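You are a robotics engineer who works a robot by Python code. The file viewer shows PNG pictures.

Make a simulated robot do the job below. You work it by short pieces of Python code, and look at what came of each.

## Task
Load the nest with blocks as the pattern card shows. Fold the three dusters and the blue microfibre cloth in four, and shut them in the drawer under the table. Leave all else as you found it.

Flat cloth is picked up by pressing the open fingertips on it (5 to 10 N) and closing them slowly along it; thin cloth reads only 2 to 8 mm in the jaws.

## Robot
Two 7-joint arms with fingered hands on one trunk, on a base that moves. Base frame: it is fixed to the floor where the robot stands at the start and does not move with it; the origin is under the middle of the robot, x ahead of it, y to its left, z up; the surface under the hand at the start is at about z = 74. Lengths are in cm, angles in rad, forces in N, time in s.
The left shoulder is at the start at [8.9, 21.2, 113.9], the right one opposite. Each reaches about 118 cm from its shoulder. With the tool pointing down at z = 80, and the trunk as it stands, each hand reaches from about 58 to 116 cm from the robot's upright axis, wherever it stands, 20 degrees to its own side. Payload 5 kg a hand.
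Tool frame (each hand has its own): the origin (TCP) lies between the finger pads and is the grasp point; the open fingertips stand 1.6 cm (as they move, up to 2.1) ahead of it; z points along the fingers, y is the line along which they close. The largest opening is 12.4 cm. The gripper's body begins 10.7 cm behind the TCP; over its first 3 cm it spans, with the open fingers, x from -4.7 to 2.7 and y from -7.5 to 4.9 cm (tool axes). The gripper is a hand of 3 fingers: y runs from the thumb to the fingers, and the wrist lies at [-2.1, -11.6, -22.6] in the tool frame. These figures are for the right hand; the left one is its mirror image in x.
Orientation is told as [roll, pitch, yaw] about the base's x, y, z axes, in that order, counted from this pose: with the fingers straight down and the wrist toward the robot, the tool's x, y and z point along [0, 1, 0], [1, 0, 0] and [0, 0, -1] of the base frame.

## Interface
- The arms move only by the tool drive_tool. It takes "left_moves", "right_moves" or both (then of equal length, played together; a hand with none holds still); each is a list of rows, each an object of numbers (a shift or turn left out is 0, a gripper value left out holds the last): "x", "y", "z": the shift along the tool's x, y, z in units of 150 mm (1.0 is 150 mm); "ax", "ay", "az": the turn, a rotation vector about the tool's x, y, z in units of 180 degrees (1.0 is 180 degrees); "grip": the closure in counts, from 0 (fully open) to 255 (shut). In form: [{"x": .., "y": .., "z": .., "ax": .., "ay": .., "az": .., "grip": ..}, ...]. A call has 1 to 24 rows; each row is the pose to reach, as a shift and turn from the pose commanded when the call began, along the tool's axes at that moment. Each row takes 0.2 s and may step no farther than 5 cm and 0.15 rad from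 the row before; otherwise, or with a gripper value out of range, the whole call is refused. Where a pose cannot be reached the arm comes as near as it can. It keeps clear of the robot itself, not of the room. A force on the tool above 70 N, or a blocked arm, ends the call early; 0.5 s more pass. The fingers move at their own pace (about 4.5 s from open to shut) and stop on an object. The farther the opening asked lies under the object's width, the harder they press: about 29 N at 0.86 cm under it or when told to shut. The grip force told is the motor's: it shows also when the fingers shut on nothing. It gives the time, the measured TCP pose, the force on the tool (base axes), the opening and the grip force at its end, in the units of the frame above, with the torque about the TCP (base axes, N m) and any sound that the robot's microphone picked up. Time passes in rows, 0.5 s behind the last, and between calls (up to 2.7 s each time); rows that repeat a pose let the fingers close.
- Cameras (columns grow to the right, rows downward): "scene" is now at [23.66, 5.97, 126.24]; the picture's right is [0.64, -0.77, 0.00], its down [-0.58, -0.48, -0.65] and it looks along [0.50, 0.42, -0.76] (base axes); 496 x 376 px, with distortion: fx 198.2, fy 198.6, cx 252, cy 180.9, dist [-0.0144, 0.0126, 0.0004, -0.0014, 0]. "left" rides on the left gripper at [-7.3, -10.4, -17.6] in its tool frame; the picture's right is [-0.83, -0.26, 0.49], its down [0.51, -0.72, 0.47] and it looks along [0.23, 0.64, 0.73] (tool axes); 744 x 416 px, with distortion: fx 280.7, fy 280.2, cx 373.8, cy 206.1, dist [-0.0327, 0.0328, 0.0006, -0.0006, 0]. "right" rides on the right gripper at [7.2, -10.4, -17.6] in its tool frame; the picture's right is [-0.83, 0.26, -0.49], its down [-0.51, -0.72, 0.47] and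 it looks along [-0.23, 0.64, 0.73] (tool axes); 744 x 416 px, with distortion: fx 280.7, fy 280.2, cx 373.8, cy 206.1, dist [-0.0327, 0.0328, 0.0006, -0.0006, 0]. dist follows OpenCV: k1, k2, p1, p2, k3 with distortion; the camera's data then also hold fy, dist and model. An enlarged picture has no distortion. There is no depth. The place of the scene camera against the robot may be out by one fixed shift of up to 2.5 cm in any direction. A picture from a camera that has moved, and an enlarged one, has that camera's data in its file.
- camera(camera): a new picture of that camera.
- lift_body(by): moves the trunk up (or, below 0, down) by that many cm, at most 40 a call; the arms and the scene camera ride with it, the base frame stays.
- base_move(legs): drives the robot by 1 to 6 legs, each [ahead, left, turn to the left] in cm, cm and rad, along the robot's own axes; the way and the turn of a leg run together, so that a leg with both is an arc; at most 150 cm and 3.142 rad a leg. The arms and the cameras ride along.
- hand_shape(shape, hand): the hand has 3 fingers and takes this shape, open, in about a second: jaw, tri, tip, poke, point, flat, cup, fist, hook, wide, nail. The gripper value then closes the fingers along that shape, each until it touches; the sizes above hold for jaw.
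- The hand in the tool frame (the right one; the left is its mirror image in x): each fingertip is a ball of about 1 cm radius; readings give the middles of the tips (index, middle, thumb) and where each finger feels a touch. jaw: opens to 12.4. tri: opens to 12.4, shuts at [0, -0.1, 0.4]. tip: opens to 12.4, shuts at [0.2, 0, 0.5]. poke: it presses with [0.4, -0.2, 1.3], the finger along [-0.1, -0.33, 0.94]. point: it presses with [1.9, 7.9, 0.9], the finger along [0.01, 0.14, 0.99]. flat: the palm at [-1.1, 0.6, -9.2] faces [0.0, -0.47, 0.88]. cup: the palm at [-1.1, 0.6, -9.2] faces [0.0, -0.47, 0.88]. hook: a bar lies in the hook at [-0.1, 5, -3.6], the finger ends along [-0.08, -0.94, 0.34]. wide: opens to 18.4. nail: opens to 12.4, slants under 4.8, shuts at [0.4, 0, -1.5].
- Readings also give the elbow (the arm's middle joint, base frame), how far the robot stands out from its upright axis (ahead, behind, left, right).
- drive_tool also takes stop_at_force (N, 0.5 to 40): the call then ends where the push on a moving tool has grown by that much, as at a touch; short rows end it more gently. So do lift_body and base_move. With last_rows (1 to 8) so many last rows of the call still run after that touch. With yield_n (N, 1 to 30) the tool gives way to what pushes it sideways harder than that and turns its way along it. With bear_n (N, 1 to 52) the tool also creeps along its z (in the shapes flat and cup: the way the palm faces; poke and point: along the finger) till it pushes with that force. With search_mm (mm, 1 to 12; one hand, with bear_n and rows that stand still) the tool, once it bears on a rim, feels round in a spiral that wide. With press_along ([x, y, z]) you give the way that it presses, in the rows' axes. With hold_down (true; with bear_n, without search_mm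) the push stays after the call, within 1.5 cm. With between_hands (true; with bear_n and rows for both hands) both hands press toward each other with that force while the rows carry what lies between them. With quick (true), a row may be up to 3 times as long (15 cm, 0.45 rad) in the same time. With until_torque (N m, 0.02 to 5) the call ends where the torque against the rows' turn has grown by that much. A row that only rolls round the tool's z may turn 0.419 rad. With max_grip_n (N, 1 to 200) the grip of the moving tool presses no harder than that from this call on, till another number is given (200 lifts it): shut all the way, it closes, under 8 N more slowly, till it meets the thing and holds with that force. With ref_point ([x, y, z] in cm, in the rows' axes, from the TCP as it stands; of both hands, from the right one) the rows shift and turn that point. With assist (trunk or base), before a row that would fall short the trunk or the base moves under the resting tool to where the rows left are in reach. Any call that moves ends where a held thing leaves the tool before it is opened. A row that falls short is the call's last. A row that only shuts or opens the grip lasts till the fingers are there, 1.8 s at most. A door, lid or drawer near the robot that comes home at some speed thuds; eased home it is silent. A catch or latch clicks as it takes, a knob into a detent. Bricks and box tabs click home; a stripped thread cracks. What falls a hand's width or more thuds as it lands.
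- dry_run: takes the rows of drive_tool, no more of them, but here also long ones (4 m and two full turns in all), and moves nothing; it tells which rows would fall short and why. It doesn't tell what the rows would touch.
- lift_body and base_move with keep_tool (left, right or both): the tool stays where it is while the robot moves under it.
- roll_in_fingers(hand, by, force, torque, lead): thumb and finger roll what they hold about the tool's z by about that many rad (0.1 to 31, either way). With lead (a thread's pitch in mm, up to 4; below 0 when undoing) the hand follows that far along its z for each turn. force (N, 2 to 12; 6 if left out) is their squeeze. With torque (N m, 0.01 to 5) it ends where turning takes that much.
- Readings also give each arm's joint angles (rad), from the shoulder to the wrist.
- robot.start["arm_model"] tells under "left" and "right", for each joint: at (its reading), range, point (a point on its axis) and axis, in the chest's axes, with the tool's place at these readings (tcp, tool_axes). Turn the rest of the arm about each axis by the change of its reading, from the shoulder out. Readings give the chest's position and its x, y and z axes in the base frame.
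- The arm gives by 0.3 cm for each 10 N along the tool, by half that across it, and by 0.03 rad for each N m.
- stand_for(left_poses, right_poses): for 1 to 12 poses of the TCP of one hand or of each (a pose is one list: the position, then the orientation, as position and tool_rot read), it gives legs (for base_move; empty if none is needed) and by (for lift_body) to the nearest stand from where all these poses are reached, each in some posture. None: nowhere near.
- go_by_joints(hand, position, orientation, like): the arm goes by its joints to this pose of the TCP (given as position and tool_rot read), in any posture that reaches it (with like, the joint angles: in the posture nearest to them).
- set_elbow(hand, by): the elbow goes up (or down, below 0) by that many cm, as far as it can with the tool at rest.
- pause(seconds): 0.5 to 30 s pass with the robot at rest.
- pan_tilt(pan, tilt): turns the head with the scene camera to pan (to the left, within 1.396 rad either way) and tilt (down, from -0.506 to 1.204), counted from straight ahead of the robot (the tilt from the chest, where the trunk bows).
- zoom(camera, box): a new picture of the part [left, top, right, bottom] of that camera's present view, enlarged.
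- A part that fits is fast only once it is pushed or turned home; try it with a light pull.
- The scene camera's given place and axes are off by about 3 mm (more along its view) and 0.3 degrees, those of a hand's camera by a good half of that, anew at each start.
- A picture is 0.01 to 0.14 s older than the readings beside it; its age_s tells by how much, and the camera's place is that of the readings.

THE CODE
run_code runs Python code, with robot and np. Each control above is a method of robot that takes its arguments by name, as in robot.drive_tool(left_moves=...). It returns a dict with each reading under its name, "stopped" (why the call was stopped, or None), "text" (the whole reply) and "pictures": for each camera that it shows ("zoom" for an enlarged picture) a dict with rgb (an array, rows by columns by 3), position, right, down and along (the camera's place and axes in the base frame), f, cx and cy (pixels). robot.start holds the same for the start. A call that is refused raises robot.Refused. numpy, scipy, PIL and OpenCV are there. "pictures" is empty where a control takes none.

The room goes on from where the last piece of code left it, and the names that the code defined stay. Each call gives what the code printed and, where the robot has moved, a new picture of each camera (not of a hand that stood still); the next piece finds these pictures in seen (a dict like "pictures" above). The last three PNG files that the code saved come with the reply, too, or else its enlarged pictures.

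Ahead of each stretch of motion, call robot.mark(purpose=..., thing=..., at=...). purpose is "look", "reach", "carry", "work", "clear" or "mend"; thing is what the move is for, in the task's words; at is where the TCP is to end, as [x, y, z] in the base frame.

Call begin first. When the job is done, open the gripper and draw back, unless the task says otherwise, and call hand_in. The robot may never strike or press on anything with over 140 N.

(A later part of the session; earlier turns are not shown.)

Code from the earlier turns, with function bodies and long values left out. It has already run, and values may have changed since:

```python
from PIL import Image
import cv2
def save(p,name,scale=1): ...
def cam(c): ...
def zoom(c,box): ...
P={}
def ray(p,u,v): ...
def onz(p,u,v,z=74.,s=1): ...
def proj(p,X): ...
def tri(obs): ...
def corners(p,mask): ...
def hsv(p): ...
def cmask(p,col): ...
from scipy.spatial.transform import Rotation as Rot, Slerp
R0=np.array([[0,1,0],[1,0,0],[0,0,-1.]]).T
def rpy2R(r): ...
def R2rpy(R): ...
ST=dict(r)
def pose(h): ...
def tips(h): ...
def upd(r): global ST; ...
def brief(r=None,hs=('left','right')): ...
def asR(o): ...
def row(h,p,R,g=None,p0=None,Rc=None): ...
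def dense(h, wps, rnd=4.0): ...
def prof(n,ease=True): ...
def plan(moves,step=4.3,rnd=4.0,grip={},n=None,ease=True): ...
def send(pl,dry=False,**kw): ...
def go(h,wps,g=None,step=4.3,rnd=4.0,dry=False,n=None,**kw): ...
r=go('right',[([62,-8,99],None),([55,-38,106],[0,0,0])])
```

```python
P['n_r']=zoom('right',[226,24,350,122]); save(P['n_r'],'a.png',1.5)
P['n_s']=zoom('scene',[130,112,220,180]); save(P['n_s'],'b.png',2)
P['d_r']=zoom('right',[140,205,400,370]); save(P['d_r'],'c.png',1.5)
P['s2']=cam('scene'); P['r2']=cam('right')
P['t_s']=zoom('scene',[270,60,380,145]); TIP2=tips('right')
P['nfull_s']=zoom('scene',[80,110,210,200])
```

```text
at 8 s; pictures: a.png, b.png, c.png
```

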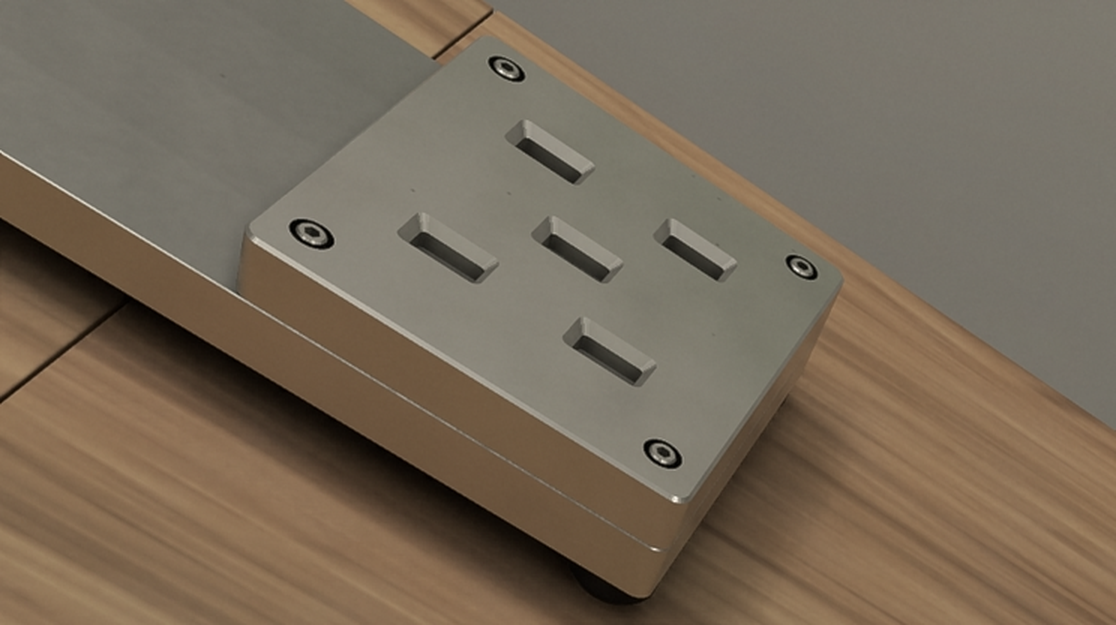

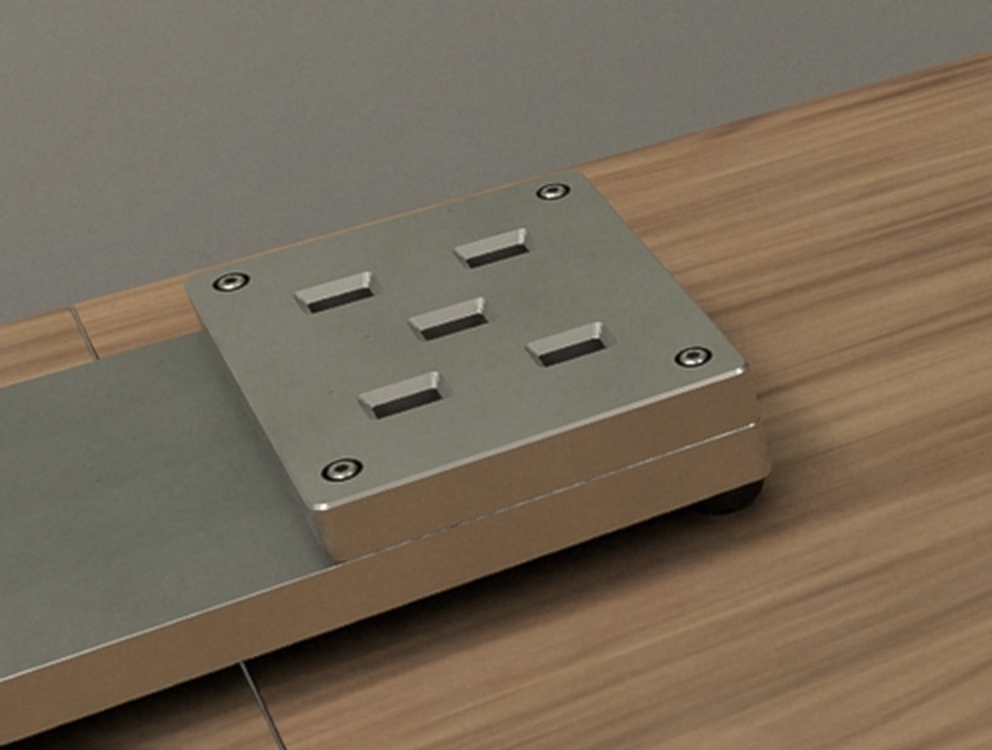

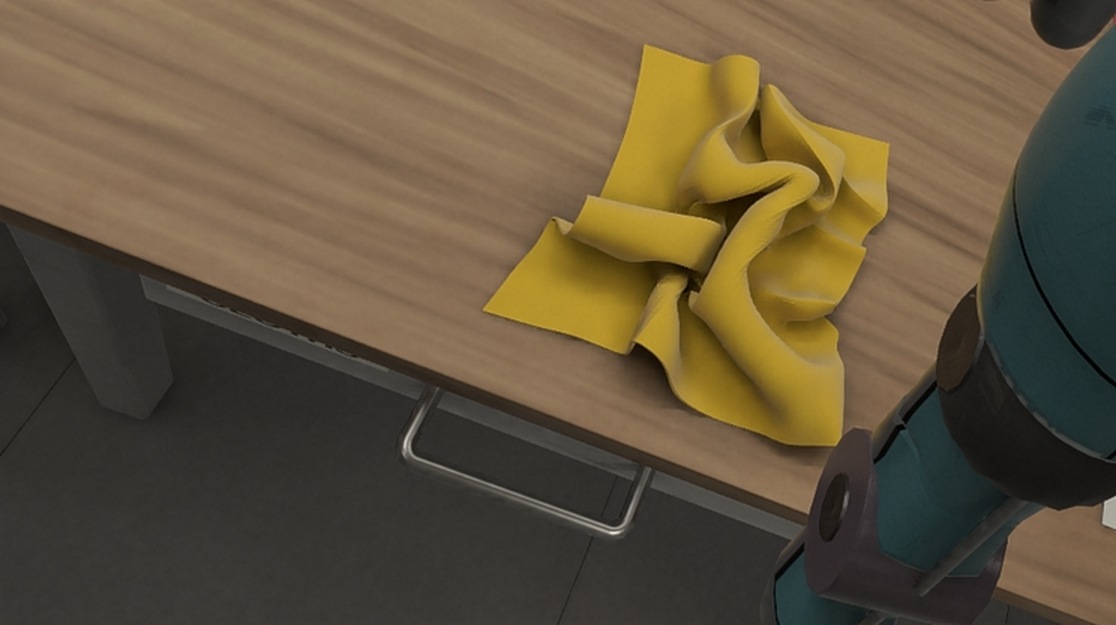

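```python
from scipy.optimize import least_squares
def sh(p,s):
    q=dict(p); q['position']=np.array(p['position'],float)+s; return q
C=[]
for a,b in [((231,282),(506,69)),((552,191),(801,267)),((342,470),(311,234)),((692,357),(662,454))]:
    C.append(((P['n_s'],a[0]/2,a[1]/2),[(P['n_r'],b[0]/1.5,b[1]/1.5)]))
for a,b in [((380,315),(483,310)),((192,96),(644,44)),((424,552),(408,453)),((603,436),(618,530)),((325,231),(553,218))]:
    C.append(((P['zdr'],a[0]/2,a[1]/2),[(P['d_r'],b[0]/1.5,b[1]/1.5)]))
C.append(((P['z0'],798/2,396/2),[(P['zl'],623/1.5,64/1.5),(P['zr2'],399/1.5,245/1.5)]))
C.append(((P['z0'],645/2,580/2),[(P['zl'],885/1.5,252/1.5),(P['zr2'],8/1.5,610/1.5)]))
C.append(((P['z0'],403/2,433/2),[(P['zl'],505/1.5,459/1.5)]))
C.append(((P['z0'],573/2,286/2),[(P['zl'],366/1.5,233/1.5)]))
def res(s):
    o=[]
    for (p,u,v),others in C:
        X,e=tri([(sh(p,s),u,v)]+others); o+=e
    for pk,T,uv in [('z0',np.array([42.34,48.69,92.1]),(131/2,290/2))]:
        oo,d=ray(sh(P[pk],s),*uv); w=T-oo; o+=list(w-d*(w@d))
    return o
sol=least_squares(res,np.zeros(3)); print(sol.x,np.array(sol.fun))
for (p,u,v),others in C: print(tri([(sh(p,sol.x),u,v)]+others)[0])
save(P['t_s'],'a.png',2); print(proj(P['t_s'],TIP2)*2,proj(sh(P['t_s'],sol.x),TIP2)*2)
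```

```text
[ 0.57  2.11 -0.66] [ 0.04  0.04  0.08  0.08  0.    0.    0.04  0.04  0.03  0.03  0.08  0.08  0.11  0.11  0.07  0.07  0.04  0.04  0.14  0.05  0.12  0.16  0.22  0.18
  0.07  0.07  0.06  0.06 -0.4  -0.02 -0.25]
[113.86  -5.11  81.34]
[114.65 -18.19  81.32]
[98.73 -5.91 81.1 ]
[ 99.61 -19.07  80.99]
[ 58.99 -31.14  73.93]
[ 74.25 -31.1   74.2 ]
[ 55.06 -31.77  60.8 ]
[ 55.82 -43.21  60.36]
[ 63.87 -31.68  74.18]
[75.72 23.01 75.15]
[55.62 22.58 74.86]
[55.03 42.69 74.82]
[75.61 43.2  74.72]
[[120.73 472.63]
 [184.26 453.96]
 [522.92 678.29]] [[193.6  441.22]
 [255.57 423.23]
 [611.27 640.28]]
at 8 s; pictures: a.png
```

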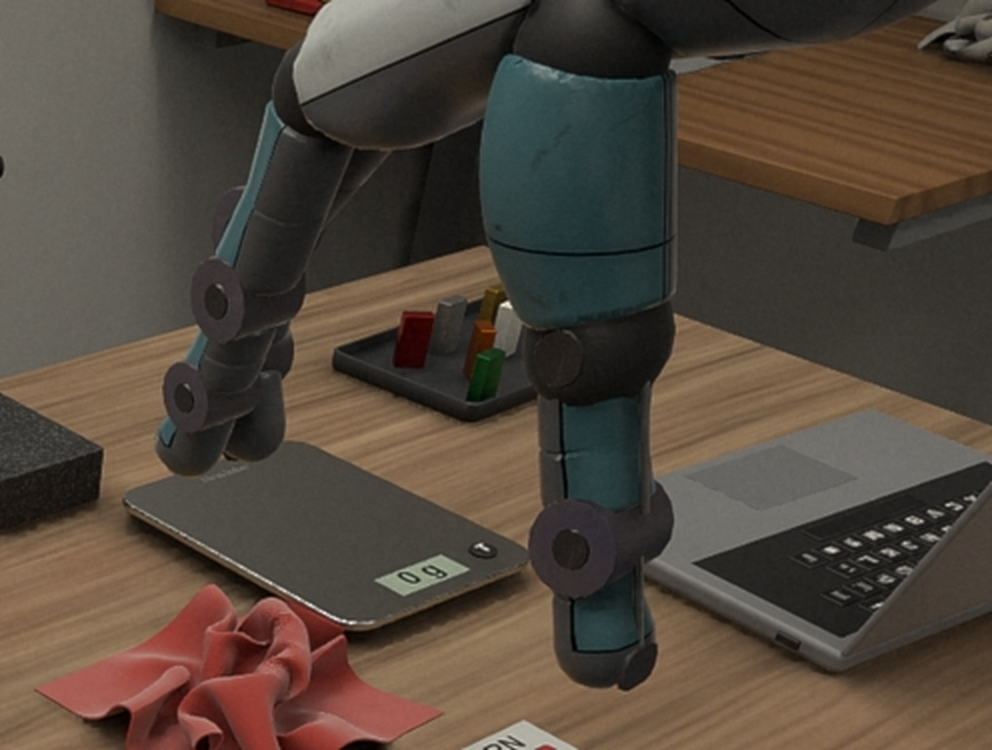

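```python
SH=np.array([0.55,2.05,-0.66])
def Rz(a): return Rot.from_euler('z',a).as_matrix()
def fix(p,c):
    if c=='scene': return sh(p,Rz(ST['robot x, y, heading'][2])@SH)
    return p
def cam(c): return fix(robot.camera(camera=c)['pictures'][c],c)
def zoom(c,box): return fix(robot.zoom(camera=c,box=[float(b) for b in box])['pictures']['zoom'],c)
def zat(c,X,half=40,asp=None):
    p=cam(c); u,v=proj(p,X)[0]; H,W=p['rgb'].shape[:2]; hv=half*H/W
    b=[max(0,u-half),max(0,v-hv),min(W,u+half),min(H,v+hv)]
    return zoom(c,[round(x) for x in b])
def leg_to(x,y,th):
    x0,y0,t0=ST['robot x, y, heading']; d=Rz(t0)[:2,:2].T@np.array([x-x0,y-y0]); a=th-t0
    if abs(a)>1e-4:
        V=np.array([[np.sin(a),-(1-np.cos(a))],[1-np.cos(a),np.sin(a)]])/a; d=np.linalg.solve(V,d)
    return [float(d[0]),float(d[1]),float(a)]
def base_to(x,y,th,**kw): return upd(robot.base_move(legs=[leg_to(x,y,th)],**kw))
robot.mark(purpose='reach',thing='blocks in the tray',at=[62,-140,106])
r=base_to(19,-92,-0.22); brief()
upd(robot.pan_tilt(pan=0.0,tilt=0.68)); 
P['s3']=cam('scene')
P['tr_s']=zat('scene',[116,-119,76],40); save(P['tr_s'],'a.png',2)
```

```text
left p [78.2, -57.05, 92.33] rot [-0.005, -0.002, -0.245] F [0.2, -0.2, -0.1] w 12.36 gf 0.1 elb [36.3, -32.48, 90.11]
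right p [62.87, -142.54, 105.99] rot [0.002, 0.0, -0.236] F [0.2, -0.3, -0.1] w 12.36 gf 0.0 elb [14.19, -162.41, 115.19]
t 16.5 base [18.44, -92.61, -0.24] chest [25.54, -94.23, 114.94]
at 18 s; pictures: scene, right, left, a.png
```

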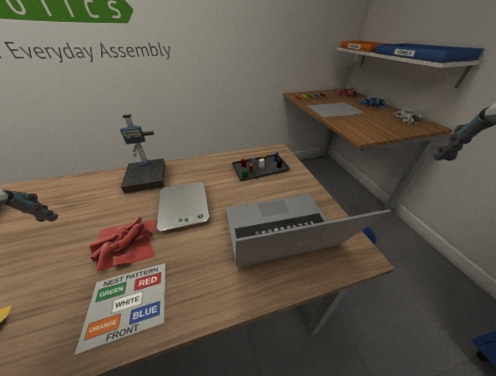

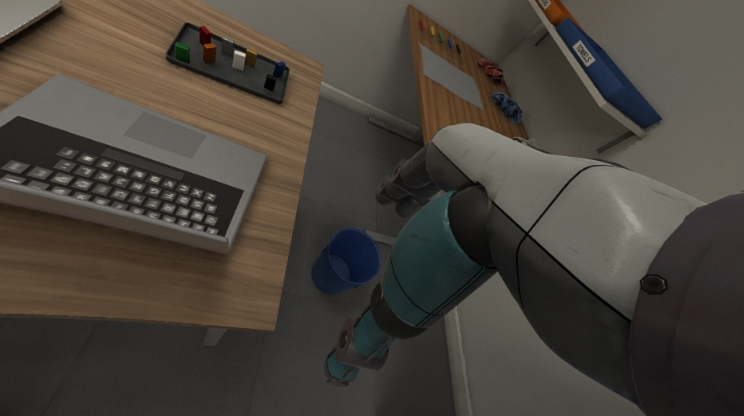

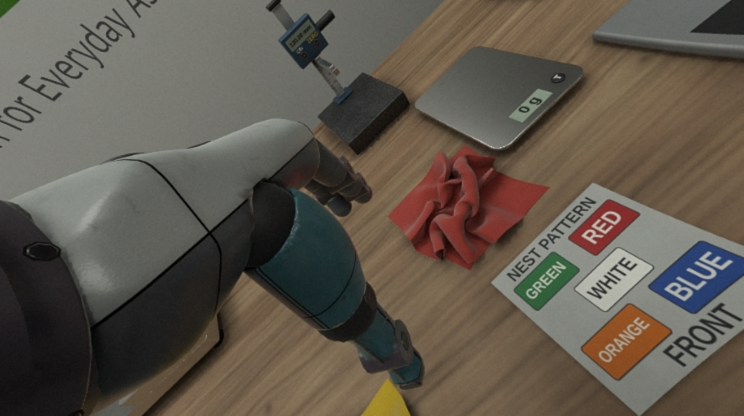

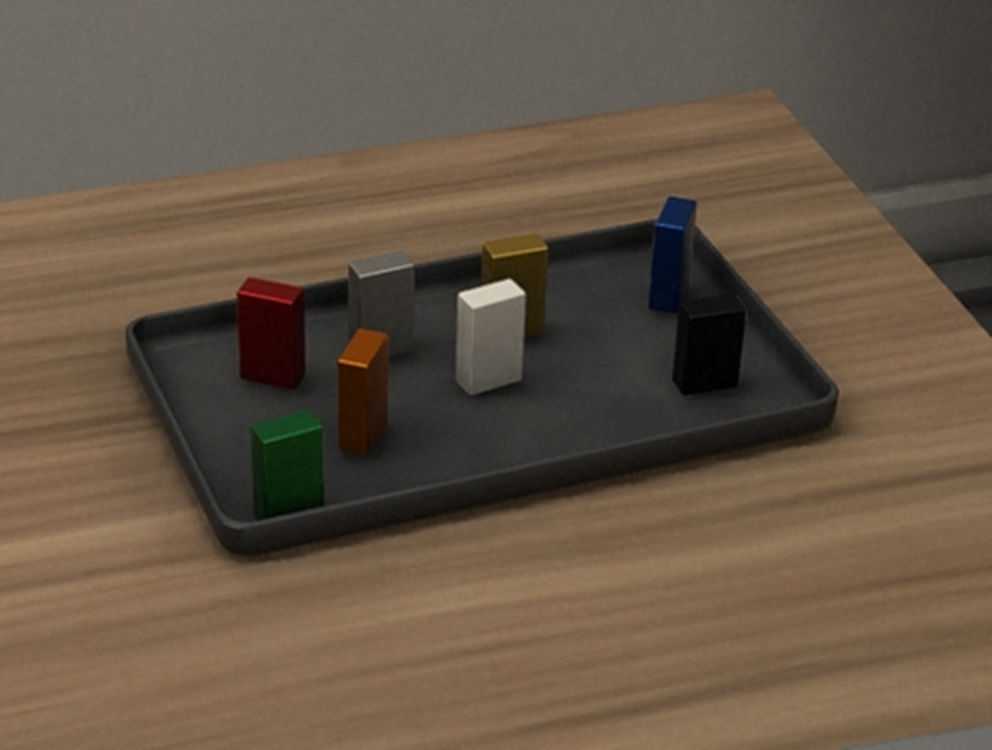

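```python
P['tr_r']=zat('right',[115.5,-118,76],64); save(P['tr_r'],'a.png',2)
print(P['tr_r']['f'],P['tr_s']['f'])
def crop(p,box,name,s=6,grid=True):
    im=Image.fromarray(np.asarray(p['rgb']).astype(np.uint8)).crop(box)
    im=im.resize((im.width*s,im.height*s),Image.BICUBIC); a=np.array(im)
    if grid:
        for u in range((box[0]//20+1)*20,box[2],20):
            x=int((u-box[0]+.5)*s); cv2.line(a,(x,0),(x,8),(255,255,0),1); cv2.putText(a,str(u),(x-12,22),0,.4,(255,255,0),1)
        for v in range((box[1]//20+1)*20,box[3],20):
            y=int((v-box[1]+.5)*s); cv2.line(a,(0,y),(8,y),(255,255,0),1); cv2.putText(a,str(v),(10,y+4),0,.4,(255,255,0),1)
    Image.fromarray(a).save(name)
crop(P['tr_s'],(100,90,400,280),'b.png',4)
```

```text
1599.8 1219.4
at 18 s; pictures: a.png, b.png
```

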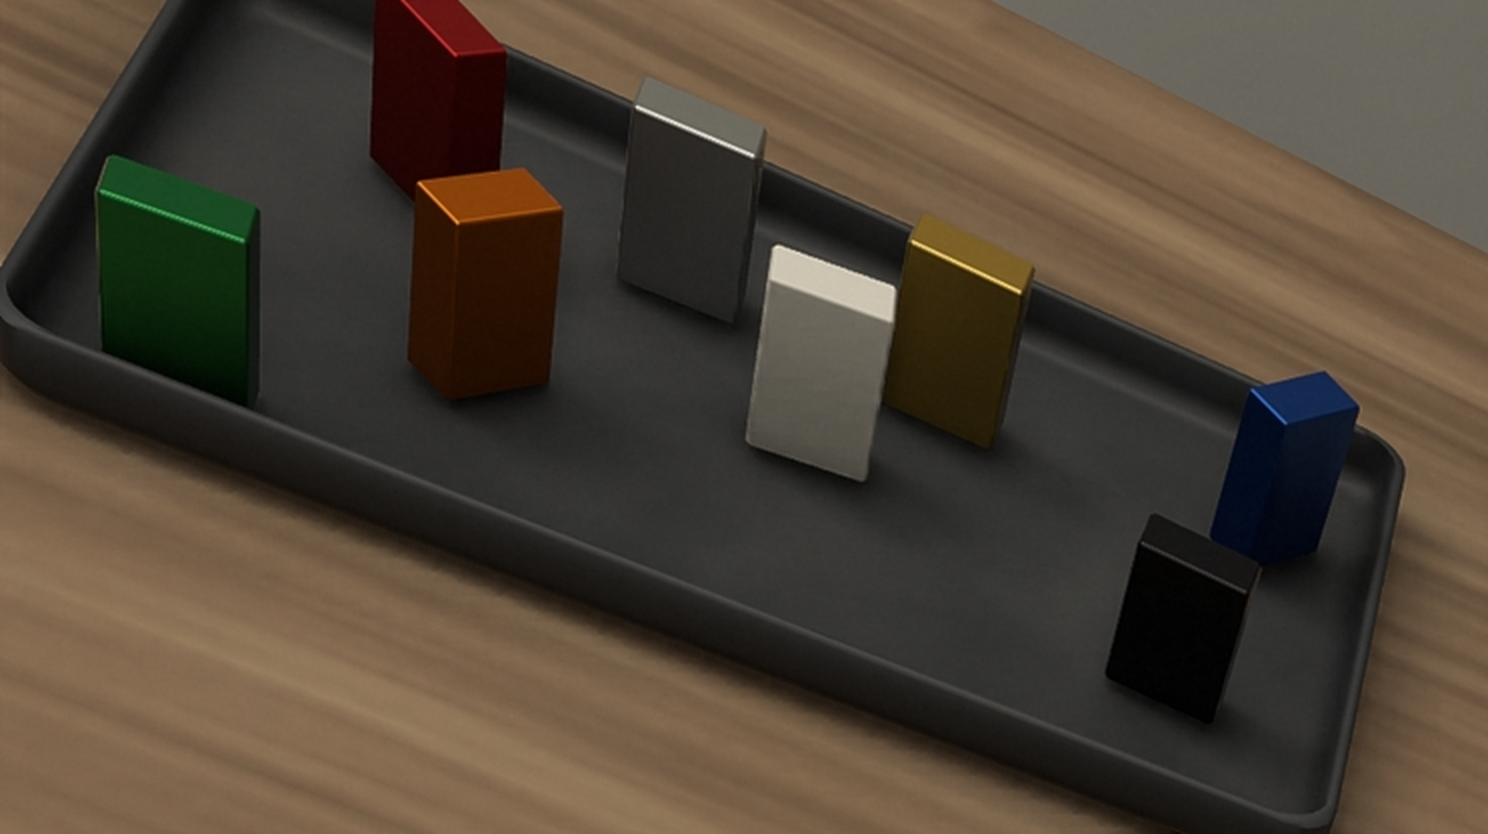

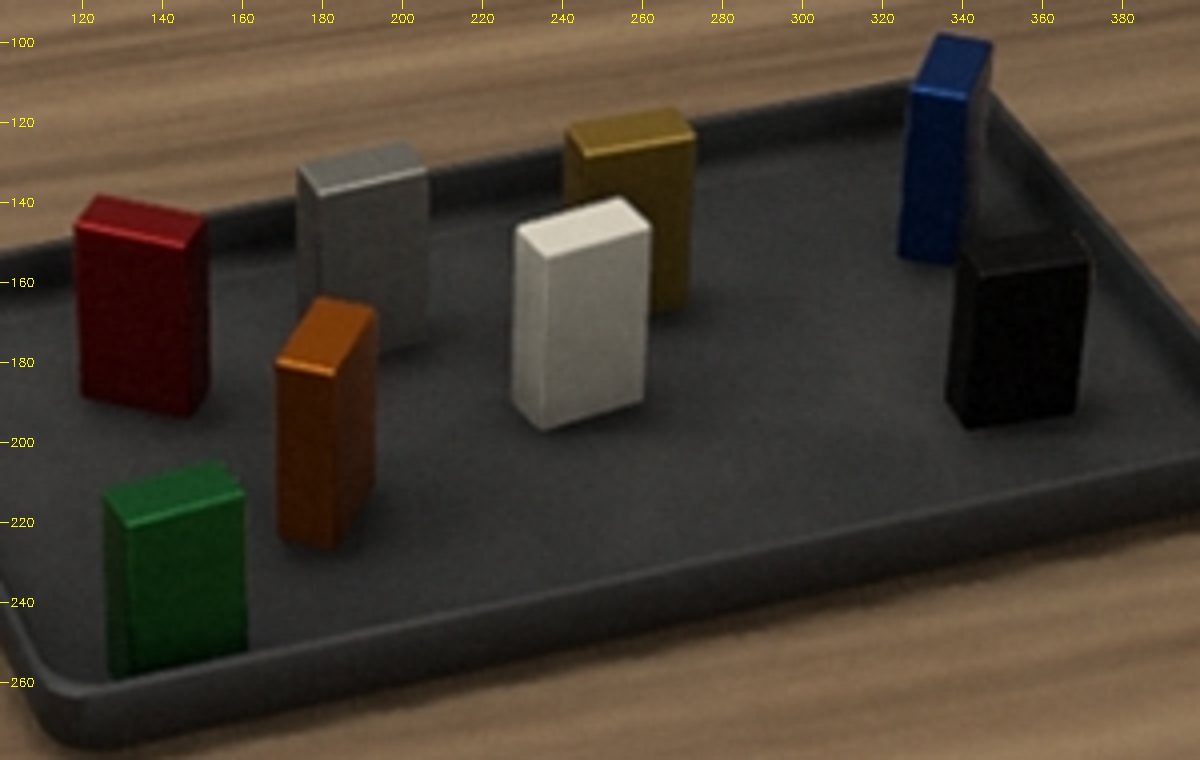

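```python
SC=dict(red=[(74,228),(186,250),(208,216),(97,195)],green=[(128,528),(246,493),(218,460),(103,494)],orange=[(277,362),(333,375),(377,308),(322,295)],
white=[(547,257),(652,226),(620,196),(515,226)],gray=[(325,195),(430,170),(405,143),(297,168)],gold=[(587,157),(696,135),(674,108),(564,129)],blue=[(912,88),(968,95),(993,42),(938,33)],black=[(978,275),(1090,260),(1072,230),(958,243)])
RC=dict(green=[(97,191),(247,243),(261,206),(111,155)],orange=[(417,183),(457,224),(564,209),(524,168)],white=[(769,279),(892,323),(897,286),(774,244)],gray=[(635,106),(756,158),(768,128),(647,76)],gold=[(909,242),(1023,294),(1036,264),(923,212)],blue=[(1250,388),(1284,425),(1359,407),(1326,370)],black=[(1140,543),(1247,594),(1262,565),(1155,514)])
def rect(Q):
    Q=np.array(Q);c=Q.mean(0);a=(Q[1]-Q[0]+Q[2]-Q[3])/2;b=(Q[3]-Q[0]+Q[2]-Q[1])/2
    if np.linalg.norm(a)<np.linalg.norm(b): a,b=b,a
    yaw=(np.arctan2(a[1],a[0])+np.pi/2+np.pi/2)%np.pi-np.pi/2
    return c,np.linalg.norm(a),np.linalg.norm(b),yaw
for k in RC:
    T=[tri([(P['tr_s'],100+a[0]/4-.5,90+a[1]/4-.5),(P['tr_r'],b[0]/2-.25,b[1]/2-.25)]) for a,b in zip(SC[k],RC[k])]
    c,L,W,y=rect([t[0] for t in T]); print(k,c,round(L,2),round(W,2),round(y,3),np.mean([t[1][0] for t in T]).round(2))
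for zt in (78.6,):
  for k in SC:
    c,L,W,y=rect([onz(P['tr_s'],100+a[0]/4-.5,90+a[1]/4-.5,zt) for a in SC[k]]); print('S',k,c,round(L,2),round(W,2),round(y,3))
    if k in RC:
        c,L,W,y=rect([onz(P['tr_r'],b[0]/2-.25,b[1]/2-.25,zt) for b in RC[k]]); print('R',k,c,round(L,2),round(W,2),round(y,3))
print(tri([(P['tr_s'],100+543/4-.5,90+431/4-.5),(P['tr_r'],746/2,441/2)]),tri([(P['tr_s'],100+547/4-.5,90+257/4-.5),(P['tr_r'],769/2,279/2)]))
# slots
NS=dict(green=[(505,138),(578,186),(595,166),(523,118)],white=[(531,234),(607,285),(624,264),(549,214)],red=[(652,235),(723,283),(738,263),(667,216)],orange=[(397,233),(481,285),(500,262),(417,210)],blue=[(562,337),(642,388),(658,365),(578,314)])
for k in NS:
    c,L,W,y=rect([onz(P['n_r'],b[0],b[1],81.2,1.5) for b in NS[k]]); print('N',k,c,round(L,2),round(W,2),round(y,3))
```

```text
green [ 110.62 -109.99   78.95] 2.19 1.12 0.256 0.19
orange [ 114.53 -113.59   79.01] 2.09 1.01 0.95 0.18
white [ 116.9  -118.93   78.99] 2.21 1.19 0.257 0.16
gray [ 119.71 -115.53   79.02] 2.16 1.28 0.19 0.13
gold [ 119.91 -120.68   78.95] 2.2 1.2 0.096 0.11
blue [ 120.73 -127.3    78.99] 2.18 1.1 1.012 0.11
black [ 115.07 -126.75   78.42] 2.16 1.06 -0.002 0.12
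S red [ 119.81 -111.32   78.6 ] 2.19 1.19 -0.577
S green [ 111.41 -110.11   78.6 ] 2.19 1.08 0.231
R green [ 110.74 -109.91   78.6 ] 2.21 1.1 0.233
S orange [ 115.44 -113.77   78.6 ] 2.25 1.07 0.975
R orange [ 114.79 -113.48   78.6 ] 2.2 1.07 1.01
S white [ 117.75 -119.15   78.6 ] 2.21 1.16 0.24
R white [ 117.17 -118.85   78.6 ] 2.22 1.16 0.256
S gray [ 120.6  -115.73   78.6 ] 2.16 1.06 0.171
R gray [ 120.11 -115.41   78.6 ] 2.19 1.1 0.145
S gold [ 120.65 -120.89   78.6 ] 2.23 1.04 0.108
R gold [ 120.23 -120.61   78.6 ] 2.21 1.15 0.094
S blue [ 121.54 -127.6    78.6 ] 2.11 1.08 1.0
R blue [ 121.12 -127.27   78.6 ] 2.2 1.1 1.016
S black [ 115.02 -126.69   78.6 ] 2.15 1.05 -0.024
R black [ 114.61 -126.8    78.6 ] 2.14 1.07 0.028
(array([ 116.02, -118.01,   75.24]), [0.13460998737127763, 0.13460998737128596]) (array([ 116.06, -118.  ,   78.99]), [0.159492241545167, 0.15949224154518088])
N green [111.17  -8.52  81.2 ] 3.05 1.86 0.065
N white [106.86 -11.92  81.2 ] 3.13 1.76 0.039
N red [111.49 -14.77  81.2 ] 3.14 1.77 0.055
N orange [102.38  -9.05  81.2 ] 3.15 1.8 0.083
N blue [102.74 -15.35  81.2 ] 3.21 1.72 0.063
at 18 s; pictures: none, as the robot has not moved
```

```python
BL=dict(green=(110.6,-110.0,.24),orange=(114.55,-113.55,.99),white=(116.95,-118.9,.25),blue=(120.8,-127.3,1.01),red=(119.0,-111.15,-.58))
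def dry1(h,poses):
    r=robot.dry_run(**{h+'_moves':[row(h,p,asR(o)) for p,o in poses]}); return ' | '.join(l for l in r['text'].split('\n') if 'fingertips' not in l and not l.startswith('at '))
for k,(x,y,a) in BL.items():
    for h in ('left','right'):
        print(k,h,dry1(h,[([x,y,90],[0,0,a]),([x,y,78.8],[0,0,a])]))
        print('   ',robot.stand_for(**{h+'_poses':[[x,y,78.8,0,0,a],[x,y,90,0,0,a]]})['text'].replace('\n',' '))
```

```text
green left every row is in reach
    legs: [[7.5, 0.0, 0.0]] by: 0.0
green right every row is in reach
    legs: [[7.5, 0.0, 0.0]] by: 0.0
orange left every row is in reach
    legs: [[15.0, -7.5, 0.0]] by: 0.0
orange right every row is in reach
    legs: [[15.0, 7.5, 0.0]] by: 0.0
white left every row is in reach
    legs: [[15.0, 0.0, 0.0]] by: 0.0
white right every row is in reach
    legs: [[15.0, 0.0, 0.0]] by: 0.0
blue left left hand would fall short: row 1, 2 (row 1: the arm is stretched; short by 8.6 cm and 0.122 rad; no clear posture reaches the last pose from here; it does with the base 20.0 cm ahead and 0.0 to the left; with assist the robot looks for a place from which the rows are in reach)
    legs: [[30.0, -7.5, 0.0]] by: 0.0
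blue right right hand would fall short: row 1, 2 (row 1: the arm is stretched; short by 4.5 cm and 0.087 rad; the last pose is in reach with the trunk moved by -25.0 cm; with assist the robot looks for a place from which the rows are in reach)
    legs: [[22.5, 0.0, 0.0]] by: -10.0
red left every row is in reach
    legs: [[15.0, 0.0, 0.0]] by: 0.0
red right every row is in reach
    legs: [[15.0, 0.0, 0.0]] by: 0.0
at 18 s; pictures: scene
```

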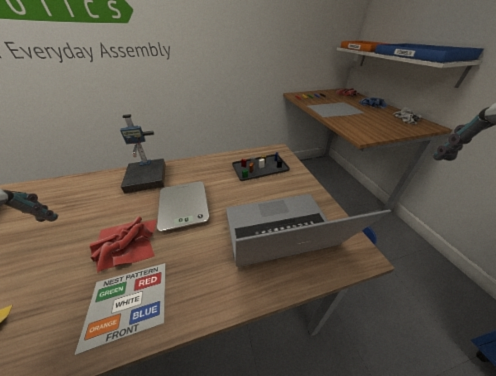

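```python
a=np.clip(np.asarray(P['s0']['rgb']).astype(float)*2.2,0,255).astype(np.uint8)
a=cv2.resize(a,None,fx=2,fy=2,interpolation=cv2.INTER_CUBIC)
for x in (10,20,30,40):
    for y in (0,10,20,30):
        u,v=proj(sh(P['s0'],SH),[x,y,0])[0]*2; cv2.circle(a,(int(u),int(v)),3,(255,0,0),-1); cv2.putText(a,f'{x},{y}',(int(u)+3,int(v)),0,.4,(255,255,0),1)
Image.fromarray(a).save('a.png')
a=np.clip(np.asarray(P['s2']['rgb']).astype(float)*2.2,0,255).astype(np.uint8)
a=cv2.resize(a,None,fx=2,fy=2,interpolation=cv2.INTER_CUBIC)
for x in (10,20,30,40):
    for y in (0,-10,-20,-30,10):
        u,v=proj(sh(P['s2'],SH),[x,y,0])[0]*2; cv2.circle(a,(int(u),int(v)),3,(255,0,0),-1); cv2.putText(a,f'{x},{y}',(int(u)+3,int(v)),0,.4,(255,255,0),1)
Image.fromarray(a).save('b.png')
```

```text
at 18 s; pictures: a.png, b.png
```

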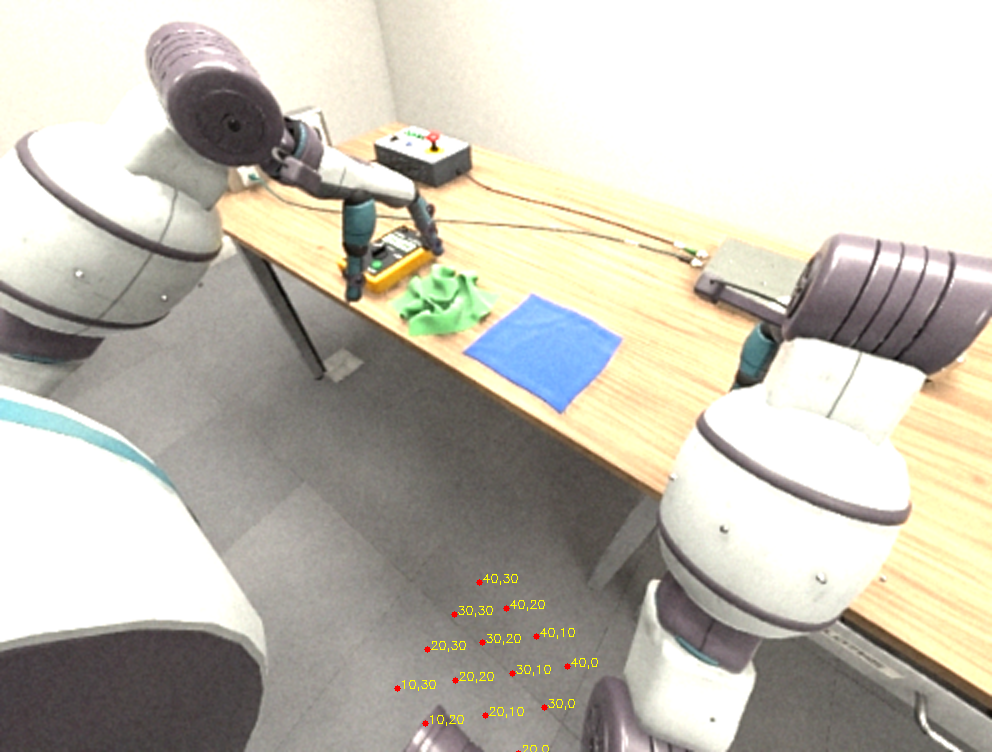

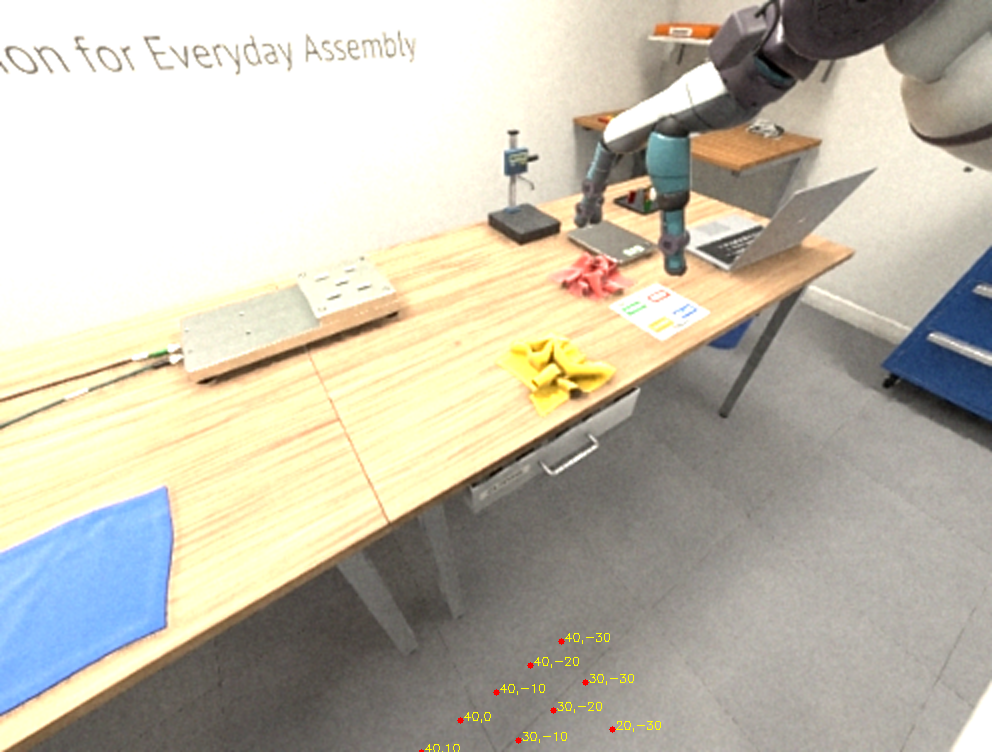

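```python
robot.mark(purpose='reach',thing='green and orange blocks',at=[110.6,-110,90])
upd(robot.hand_shape(shape='tip',hand='left')); upd(robot.hand_shape(shape='tip',hand='right'))
print(ST['left_fingertips'],ST['right_fingertips'])
r=base_to(28.5,-96,-0.22,stop_at_force=15); brief(); print(r['stands out'])
for k,(x,y,a) in BL.items():
    for h in ('left','right'):
        print(k,h,dry1(h,[([x,y,92],[0,0,a]),([x,y,78.8],[0,0,a])]))
```

```text
[[-0.04, 6.71, 0.44], [1.35, -0.37, -5.73], [0.01, -7.17, 0.19]] [[-0.06, 6.76, 0.31], [-1.35, -0.4, -5.45], [0.06, -7.21, 0.24]]
left p [87.48, -59.28, 92.3] rot [-0.007, -0.002, -0.225] F [0.1, 0.0, 0.2] w 11.89 gf 0.0 elb [45.11, -35.61, 90.09]
right p [73.75, -145.06, 106.08] rot [0.0, 0.0, -0.216] F [0.3, 0.1, 0.3] w 11.89 gf 0.1 elb [25.5, -165.98, 115.19]
t 22.6 base [28.39, -96.13, -0.22] chest [35.52, -97.48, 114.93]
[63.0, 29.0, 72.0, 77.0]
green left every row is in reach
green right every row is in reach
orange left every row is in reach
orange right every row is in reach
white left every row is in reach
white right every row is in reach
blue left left hand would fall short: row 2 (row 2: joint 2 at its end (1 is at the shoulder); short by 4.4 cm and 0.0 rad; the last pose is in reach with the trunk moved by -5.0 cm; with assist the robot looks for a place from which the rows are in reach)
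blue right every row is in reach
red left every row is in reach
red right every row is in reach
at 23 s; pictures: scene, right, left
```

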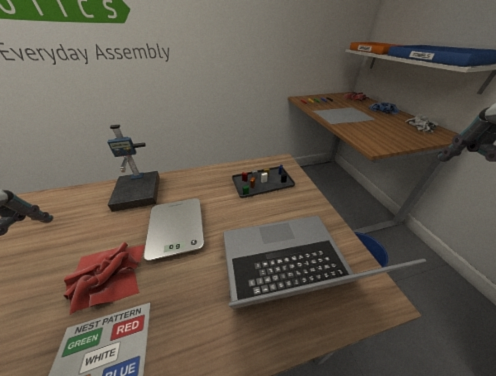

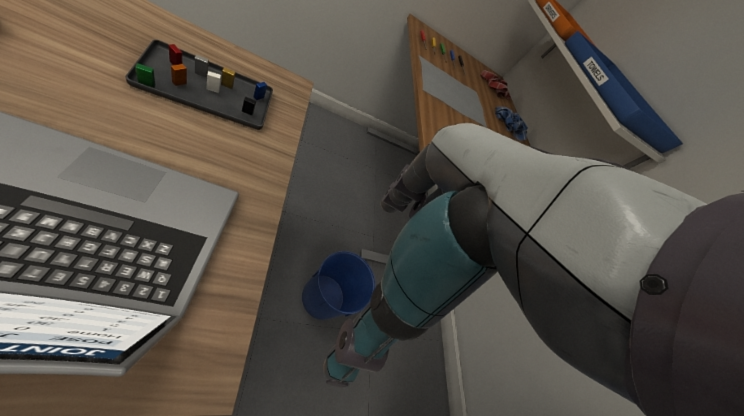

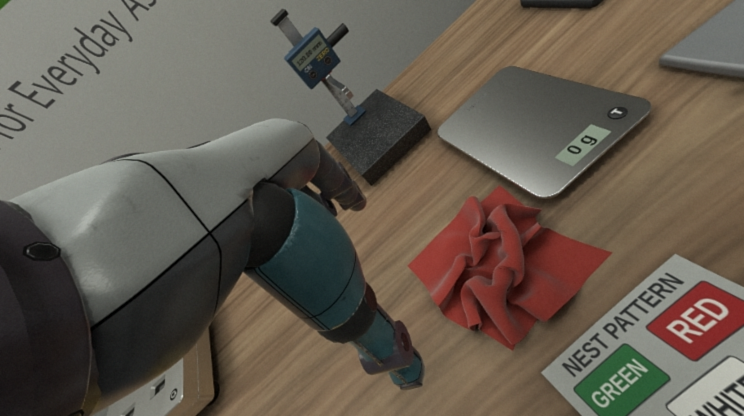

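```python
def G(w): return float(np.clip(255*(1-w/12.4),0,255))
robot.mark(purpose='reach',thing='green block',at=[110.6,-110,78.8])
r=go('left',[([102,-97,92],[0,0,.1]),([110.6,-110,84.5],[0,0,.24])],g=G(3.0),step=3.6); brief(); print(r['left_fingertips'])
P['g_l']=zat('left',[111.5,-110.5,81],95); save(P['g_l'],'a.png',1.5)
P['g_s']=zat('scene',[113,-113,80],40); save(P['g_s'],'b.png',2)
```

```text
left p [110.64, -110.01, 84.5] rot [0.002, 0.005, 0.241] F [0.0, 0.1, 0.4] w 3.12 gf 0.1 elb [85.0, -70.79, 93.98]
right p [73.8, -145.06, 106.06] rot [0.0, 0.0, -0.216] F [0.5, 0.2, -0.1] w 11.89 gf 0.0 elb [25.5, -166.0, 115.31]
  > left joints allow a turn about the tool's z of: [4.189, -1.571]
t 27.2 base [28.4, -96.14, -0.22] chest [35.57, -97.48, 115.03]
[[-0.17, 2.47, 0.49], [1.35, -0.37, -5.73], [-0.02, -2.57, 0.35]]
at 27 s; pictures: scene, left, a.png, b.png
```

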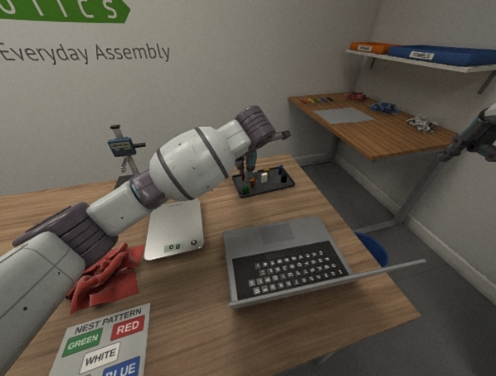

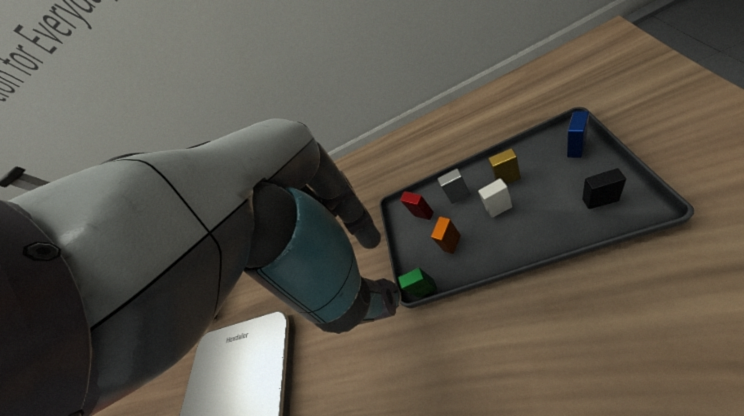

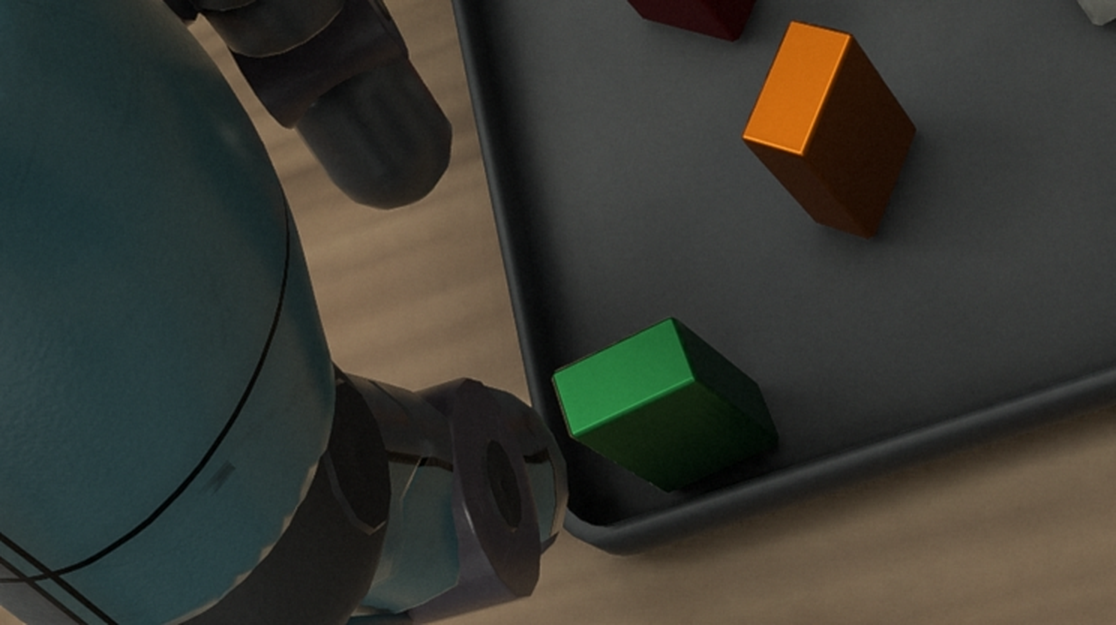

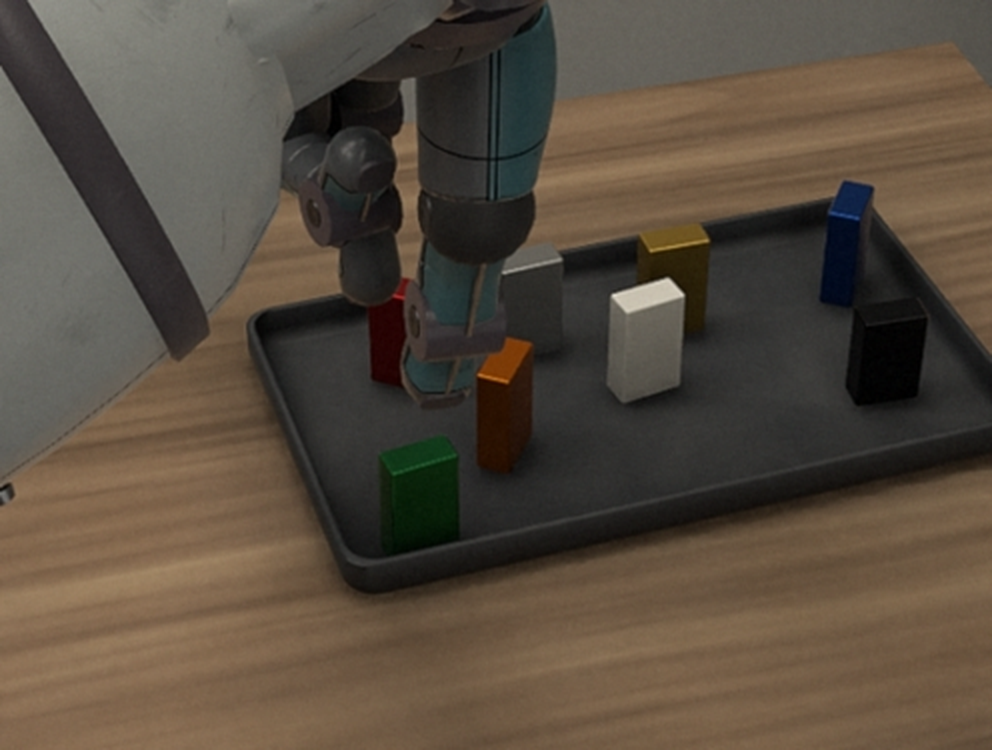

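```python
def px(u,s): return (u+.5)/s-.5
def top_at(p,pts,z,s): return [onz(p,px(u,s),px(v,s),z) for u,v in pts]
gp=[(573,436),(696,380),(675,316),(551,374)]; op=[(742,138),(802,156),(851,33),(791,20)]
for z in (78.4,78.9,79.4):
    print(z,rect(top_at(P['g_l'],gp,z,1.5)),rect(top_at(P['g_l'],op,z,1.5)))
print('tips',proj(P['g_l'],tips('left'))*1.5, proj(P['g_s'],tips('left'))*2)
gs=[(395,476),(460,459),(444,437),(378,453)]
print('scene',rect(top_at(P['g_s'],gs,78.9,2)))
T=[tri([(P['g_s'],px(a[0],2),px(a[1],2)),(P['g_l'],px(b[0],1.5),px(b[1],1.5))]) for a,b in zip(gs,gp)]; print(rect([t[0] for t in T]),T[0][1])
# bottom corners under top corners
def height(p,top,bot,z,s):
    X=onz(p,px(top[0],s),px(top[1],s),z); hs=np.linspace(2,6,401); uv=proj(p,X-np.outer(hs,[0,0,1])); e=np.linalg.norm(uv-[px(bot[0],s),px(bot[1],s)],axis=1); return hs[e.argmin()],e.min()
print(height(P['g_l'],(802,156),(872,239),78.9,1.5),height(P['g_l'],(851,33),(917,130),78.9,1.5))
P['g_l2']=zoom('left',[390,95,650,305]); save(P['g_l2'],'a.png',2)
```

```text
78.4 (array([ 111.27, -110.4 ,   78.4 ]), np.float64(2.255029784581751), np.float64(1.1117451688666287), np.float64(0.1926571623328559)) (array([ 115.37, -114.12,   78.4 ]), np.float64(2.248141106517991), np.float64(1.0956475559786285), np.float64(0.9957602595057247))
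78.9 (array([ 111.08, -110.59,   78.9 ]), np.float64(2.2077346968178575), np.float64(1.0884283658283136), np.float64(0.19265716233285546)) (array([ 115.1 , -114.23,   78.9 ]), np.float64(2.2009904960624973), np.float64(1.0726683706602873), np.float64(0.995760259505722))
79.4 (array([ 110.89, -110.78,   79.4 ]), np.float64(2.1604396090539937), np.float64(1.0651115627900054), np.float64(0.19265716233285568)) (array([ 114.83, -114.34,   79.4 ]), np.float64(2.1538398856069905), np.float64(1.0496891853419383), np.float64(0.9957602595057233))
tips [[397.86 156.77]
 [ 54.15 214.67]
 [487.14 487.15]] [[388.12 285.36]
 [374.23 171.25]
 [457.37 377.82]]
scene (array([ 111.11, -110.02,   78.9 ]), np.float64(2.1201860654810325), np.float64(1.1741338667254333), np.float64(0.1496383323279189))
(array([ 111.4 , -110.24,   78.45]), np.float64(2.2130940247186377), np.float64(1.1644915921573333), np.float64(0.22171306994603102)) [0.18619260475670163, 0.18619260475668745]
(np.float64(3.85), np.float64(0.30875707930293644)) (np.float64(4.02), np.float64(0.11573666944227237))
at 27 s; pictures: a.png
```

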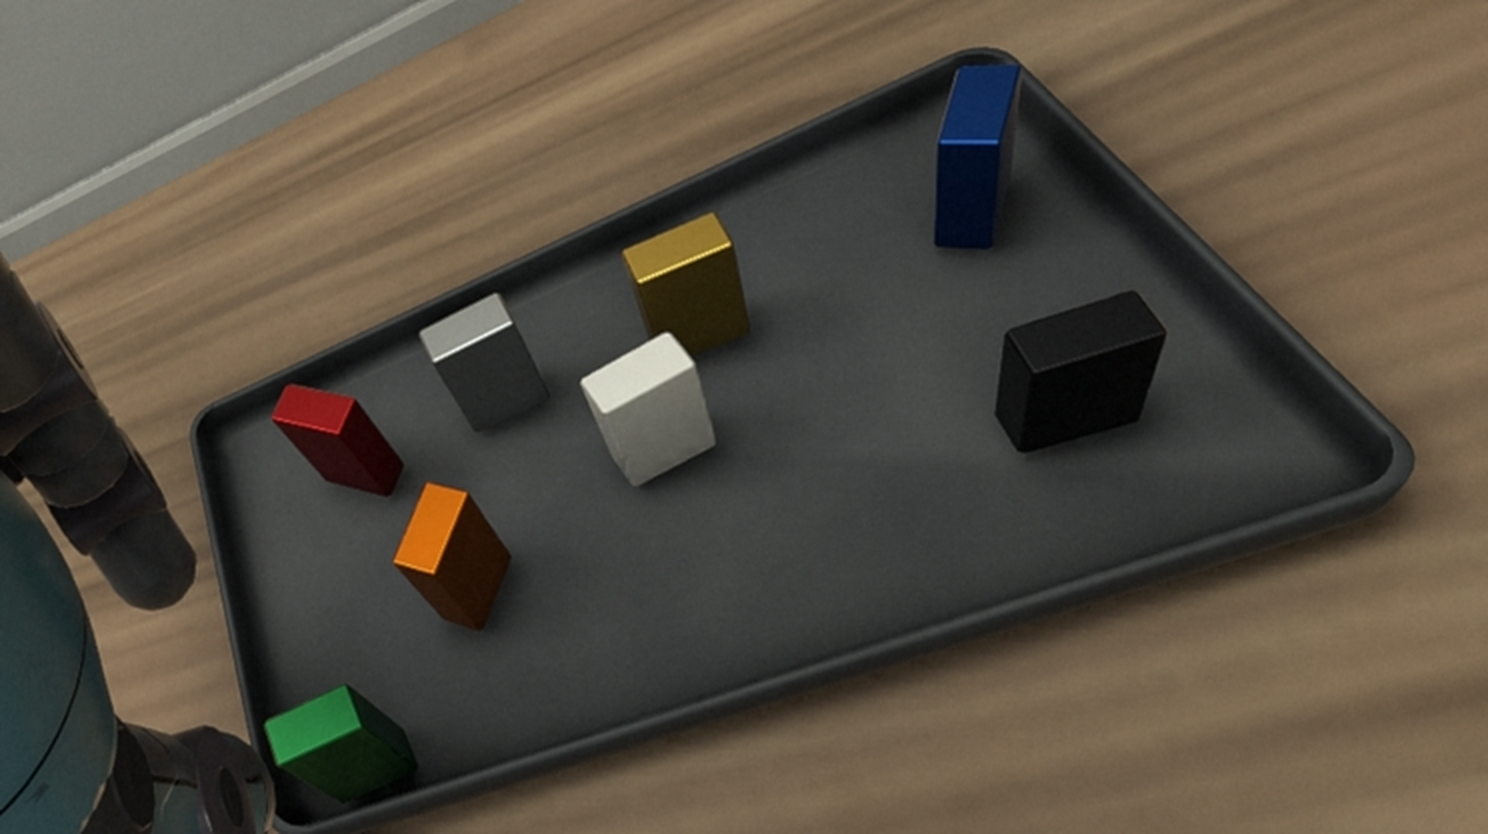

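```python
LC=dict(green=[(277,765),(363,727),(349,684),(263,720)],orange=[(393,563),(434,574),(468,490),(427,483)],red=[(271,420),(339,434),(358,399),(288,383)],gray=[(433,361),(514,323),(500,292),(419,331)],gold=[(639,283),(733,243),(716,212),(622,252)],white=[(603,413),(697,365),(672,331),(580,380)],blue=[(938,142),(1000,142),(1021,64),(959,66)],black=[(1031,373),(1168,334),(1136,290),(1005,330)])
def pr(t): return f"{t[0]} L{t[1]:.2f} W{t[2]:.2f} yaw{t[3]:.3f}"
for z in (78.5,78.9):
    E={k:rect(top_at(P['g_l2'],v,z,2)) for k,v in LC.items()}
    for k in E: print(z,k,pr(E[k]))
    print(np.linalg.norm(E['green'][0]-E['blue'][0]))
```

```text
78.5 green [ 111.24 -110.43   78.5 ] L2.28 W1.13 yaw0.166
78.5 orange [ 115.32 -114.14   78.5 ] L2.25 W1.08 yaw0.989
78.5 red [ 119.89 -111.69   78.5 ] L2.27 W1.16 yaw-0.599
78.5 gray [ 120.71 -116.19   78.5 ] L2.27 W1.12 yaw0.117
78.5 gold [ 120.74 -121.51   78.5 ] L2.26 W1.09 yaw0.066
78.5 white [ 117.66 -119.69   78.5 ] L2.31 W1.13 yaw0.202
78.5 blue [ 121.61 -128.33   78.5 ] L2.22 W1.15 yaw1.008
78.5 black [ 115.26 -127.51   78.5 ] L2.21 W1.11 yaw-0.010
20.68350416667554
78.9 green [ 111.09 -110.58   78.9 ] L2.25 W1.11 yaw0.166
78.9 orange [ 115.11 -114.23   78.9 ] L2.21 W1.07 yaw0.989
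78.9 red [ 119.59 -111.82   78.9 ] L2.24 W1.14 yaw-0.599
78.9 gray [ 120.4  -116.24   78.9 ] L2.23 W1.10 yaw0.117
78.9 gold [ 120.43 -121.48   78.9 ] L2.22 W1.07 yaw0.066
78.9 white [ 117.4  -119.69   78.9 ] L2.27 W1.11 yaw0.202
78.9 blue [ 121.28 -128.18   78.9 ] L2.18 W1.13 yaw1.008
78.9 black [ 115.04 -127.37   78.9 ] L2.18 W1.09 yaw-0.010
20.335003675240426
at 27 s; pictures: none, as the robot has not moved
```

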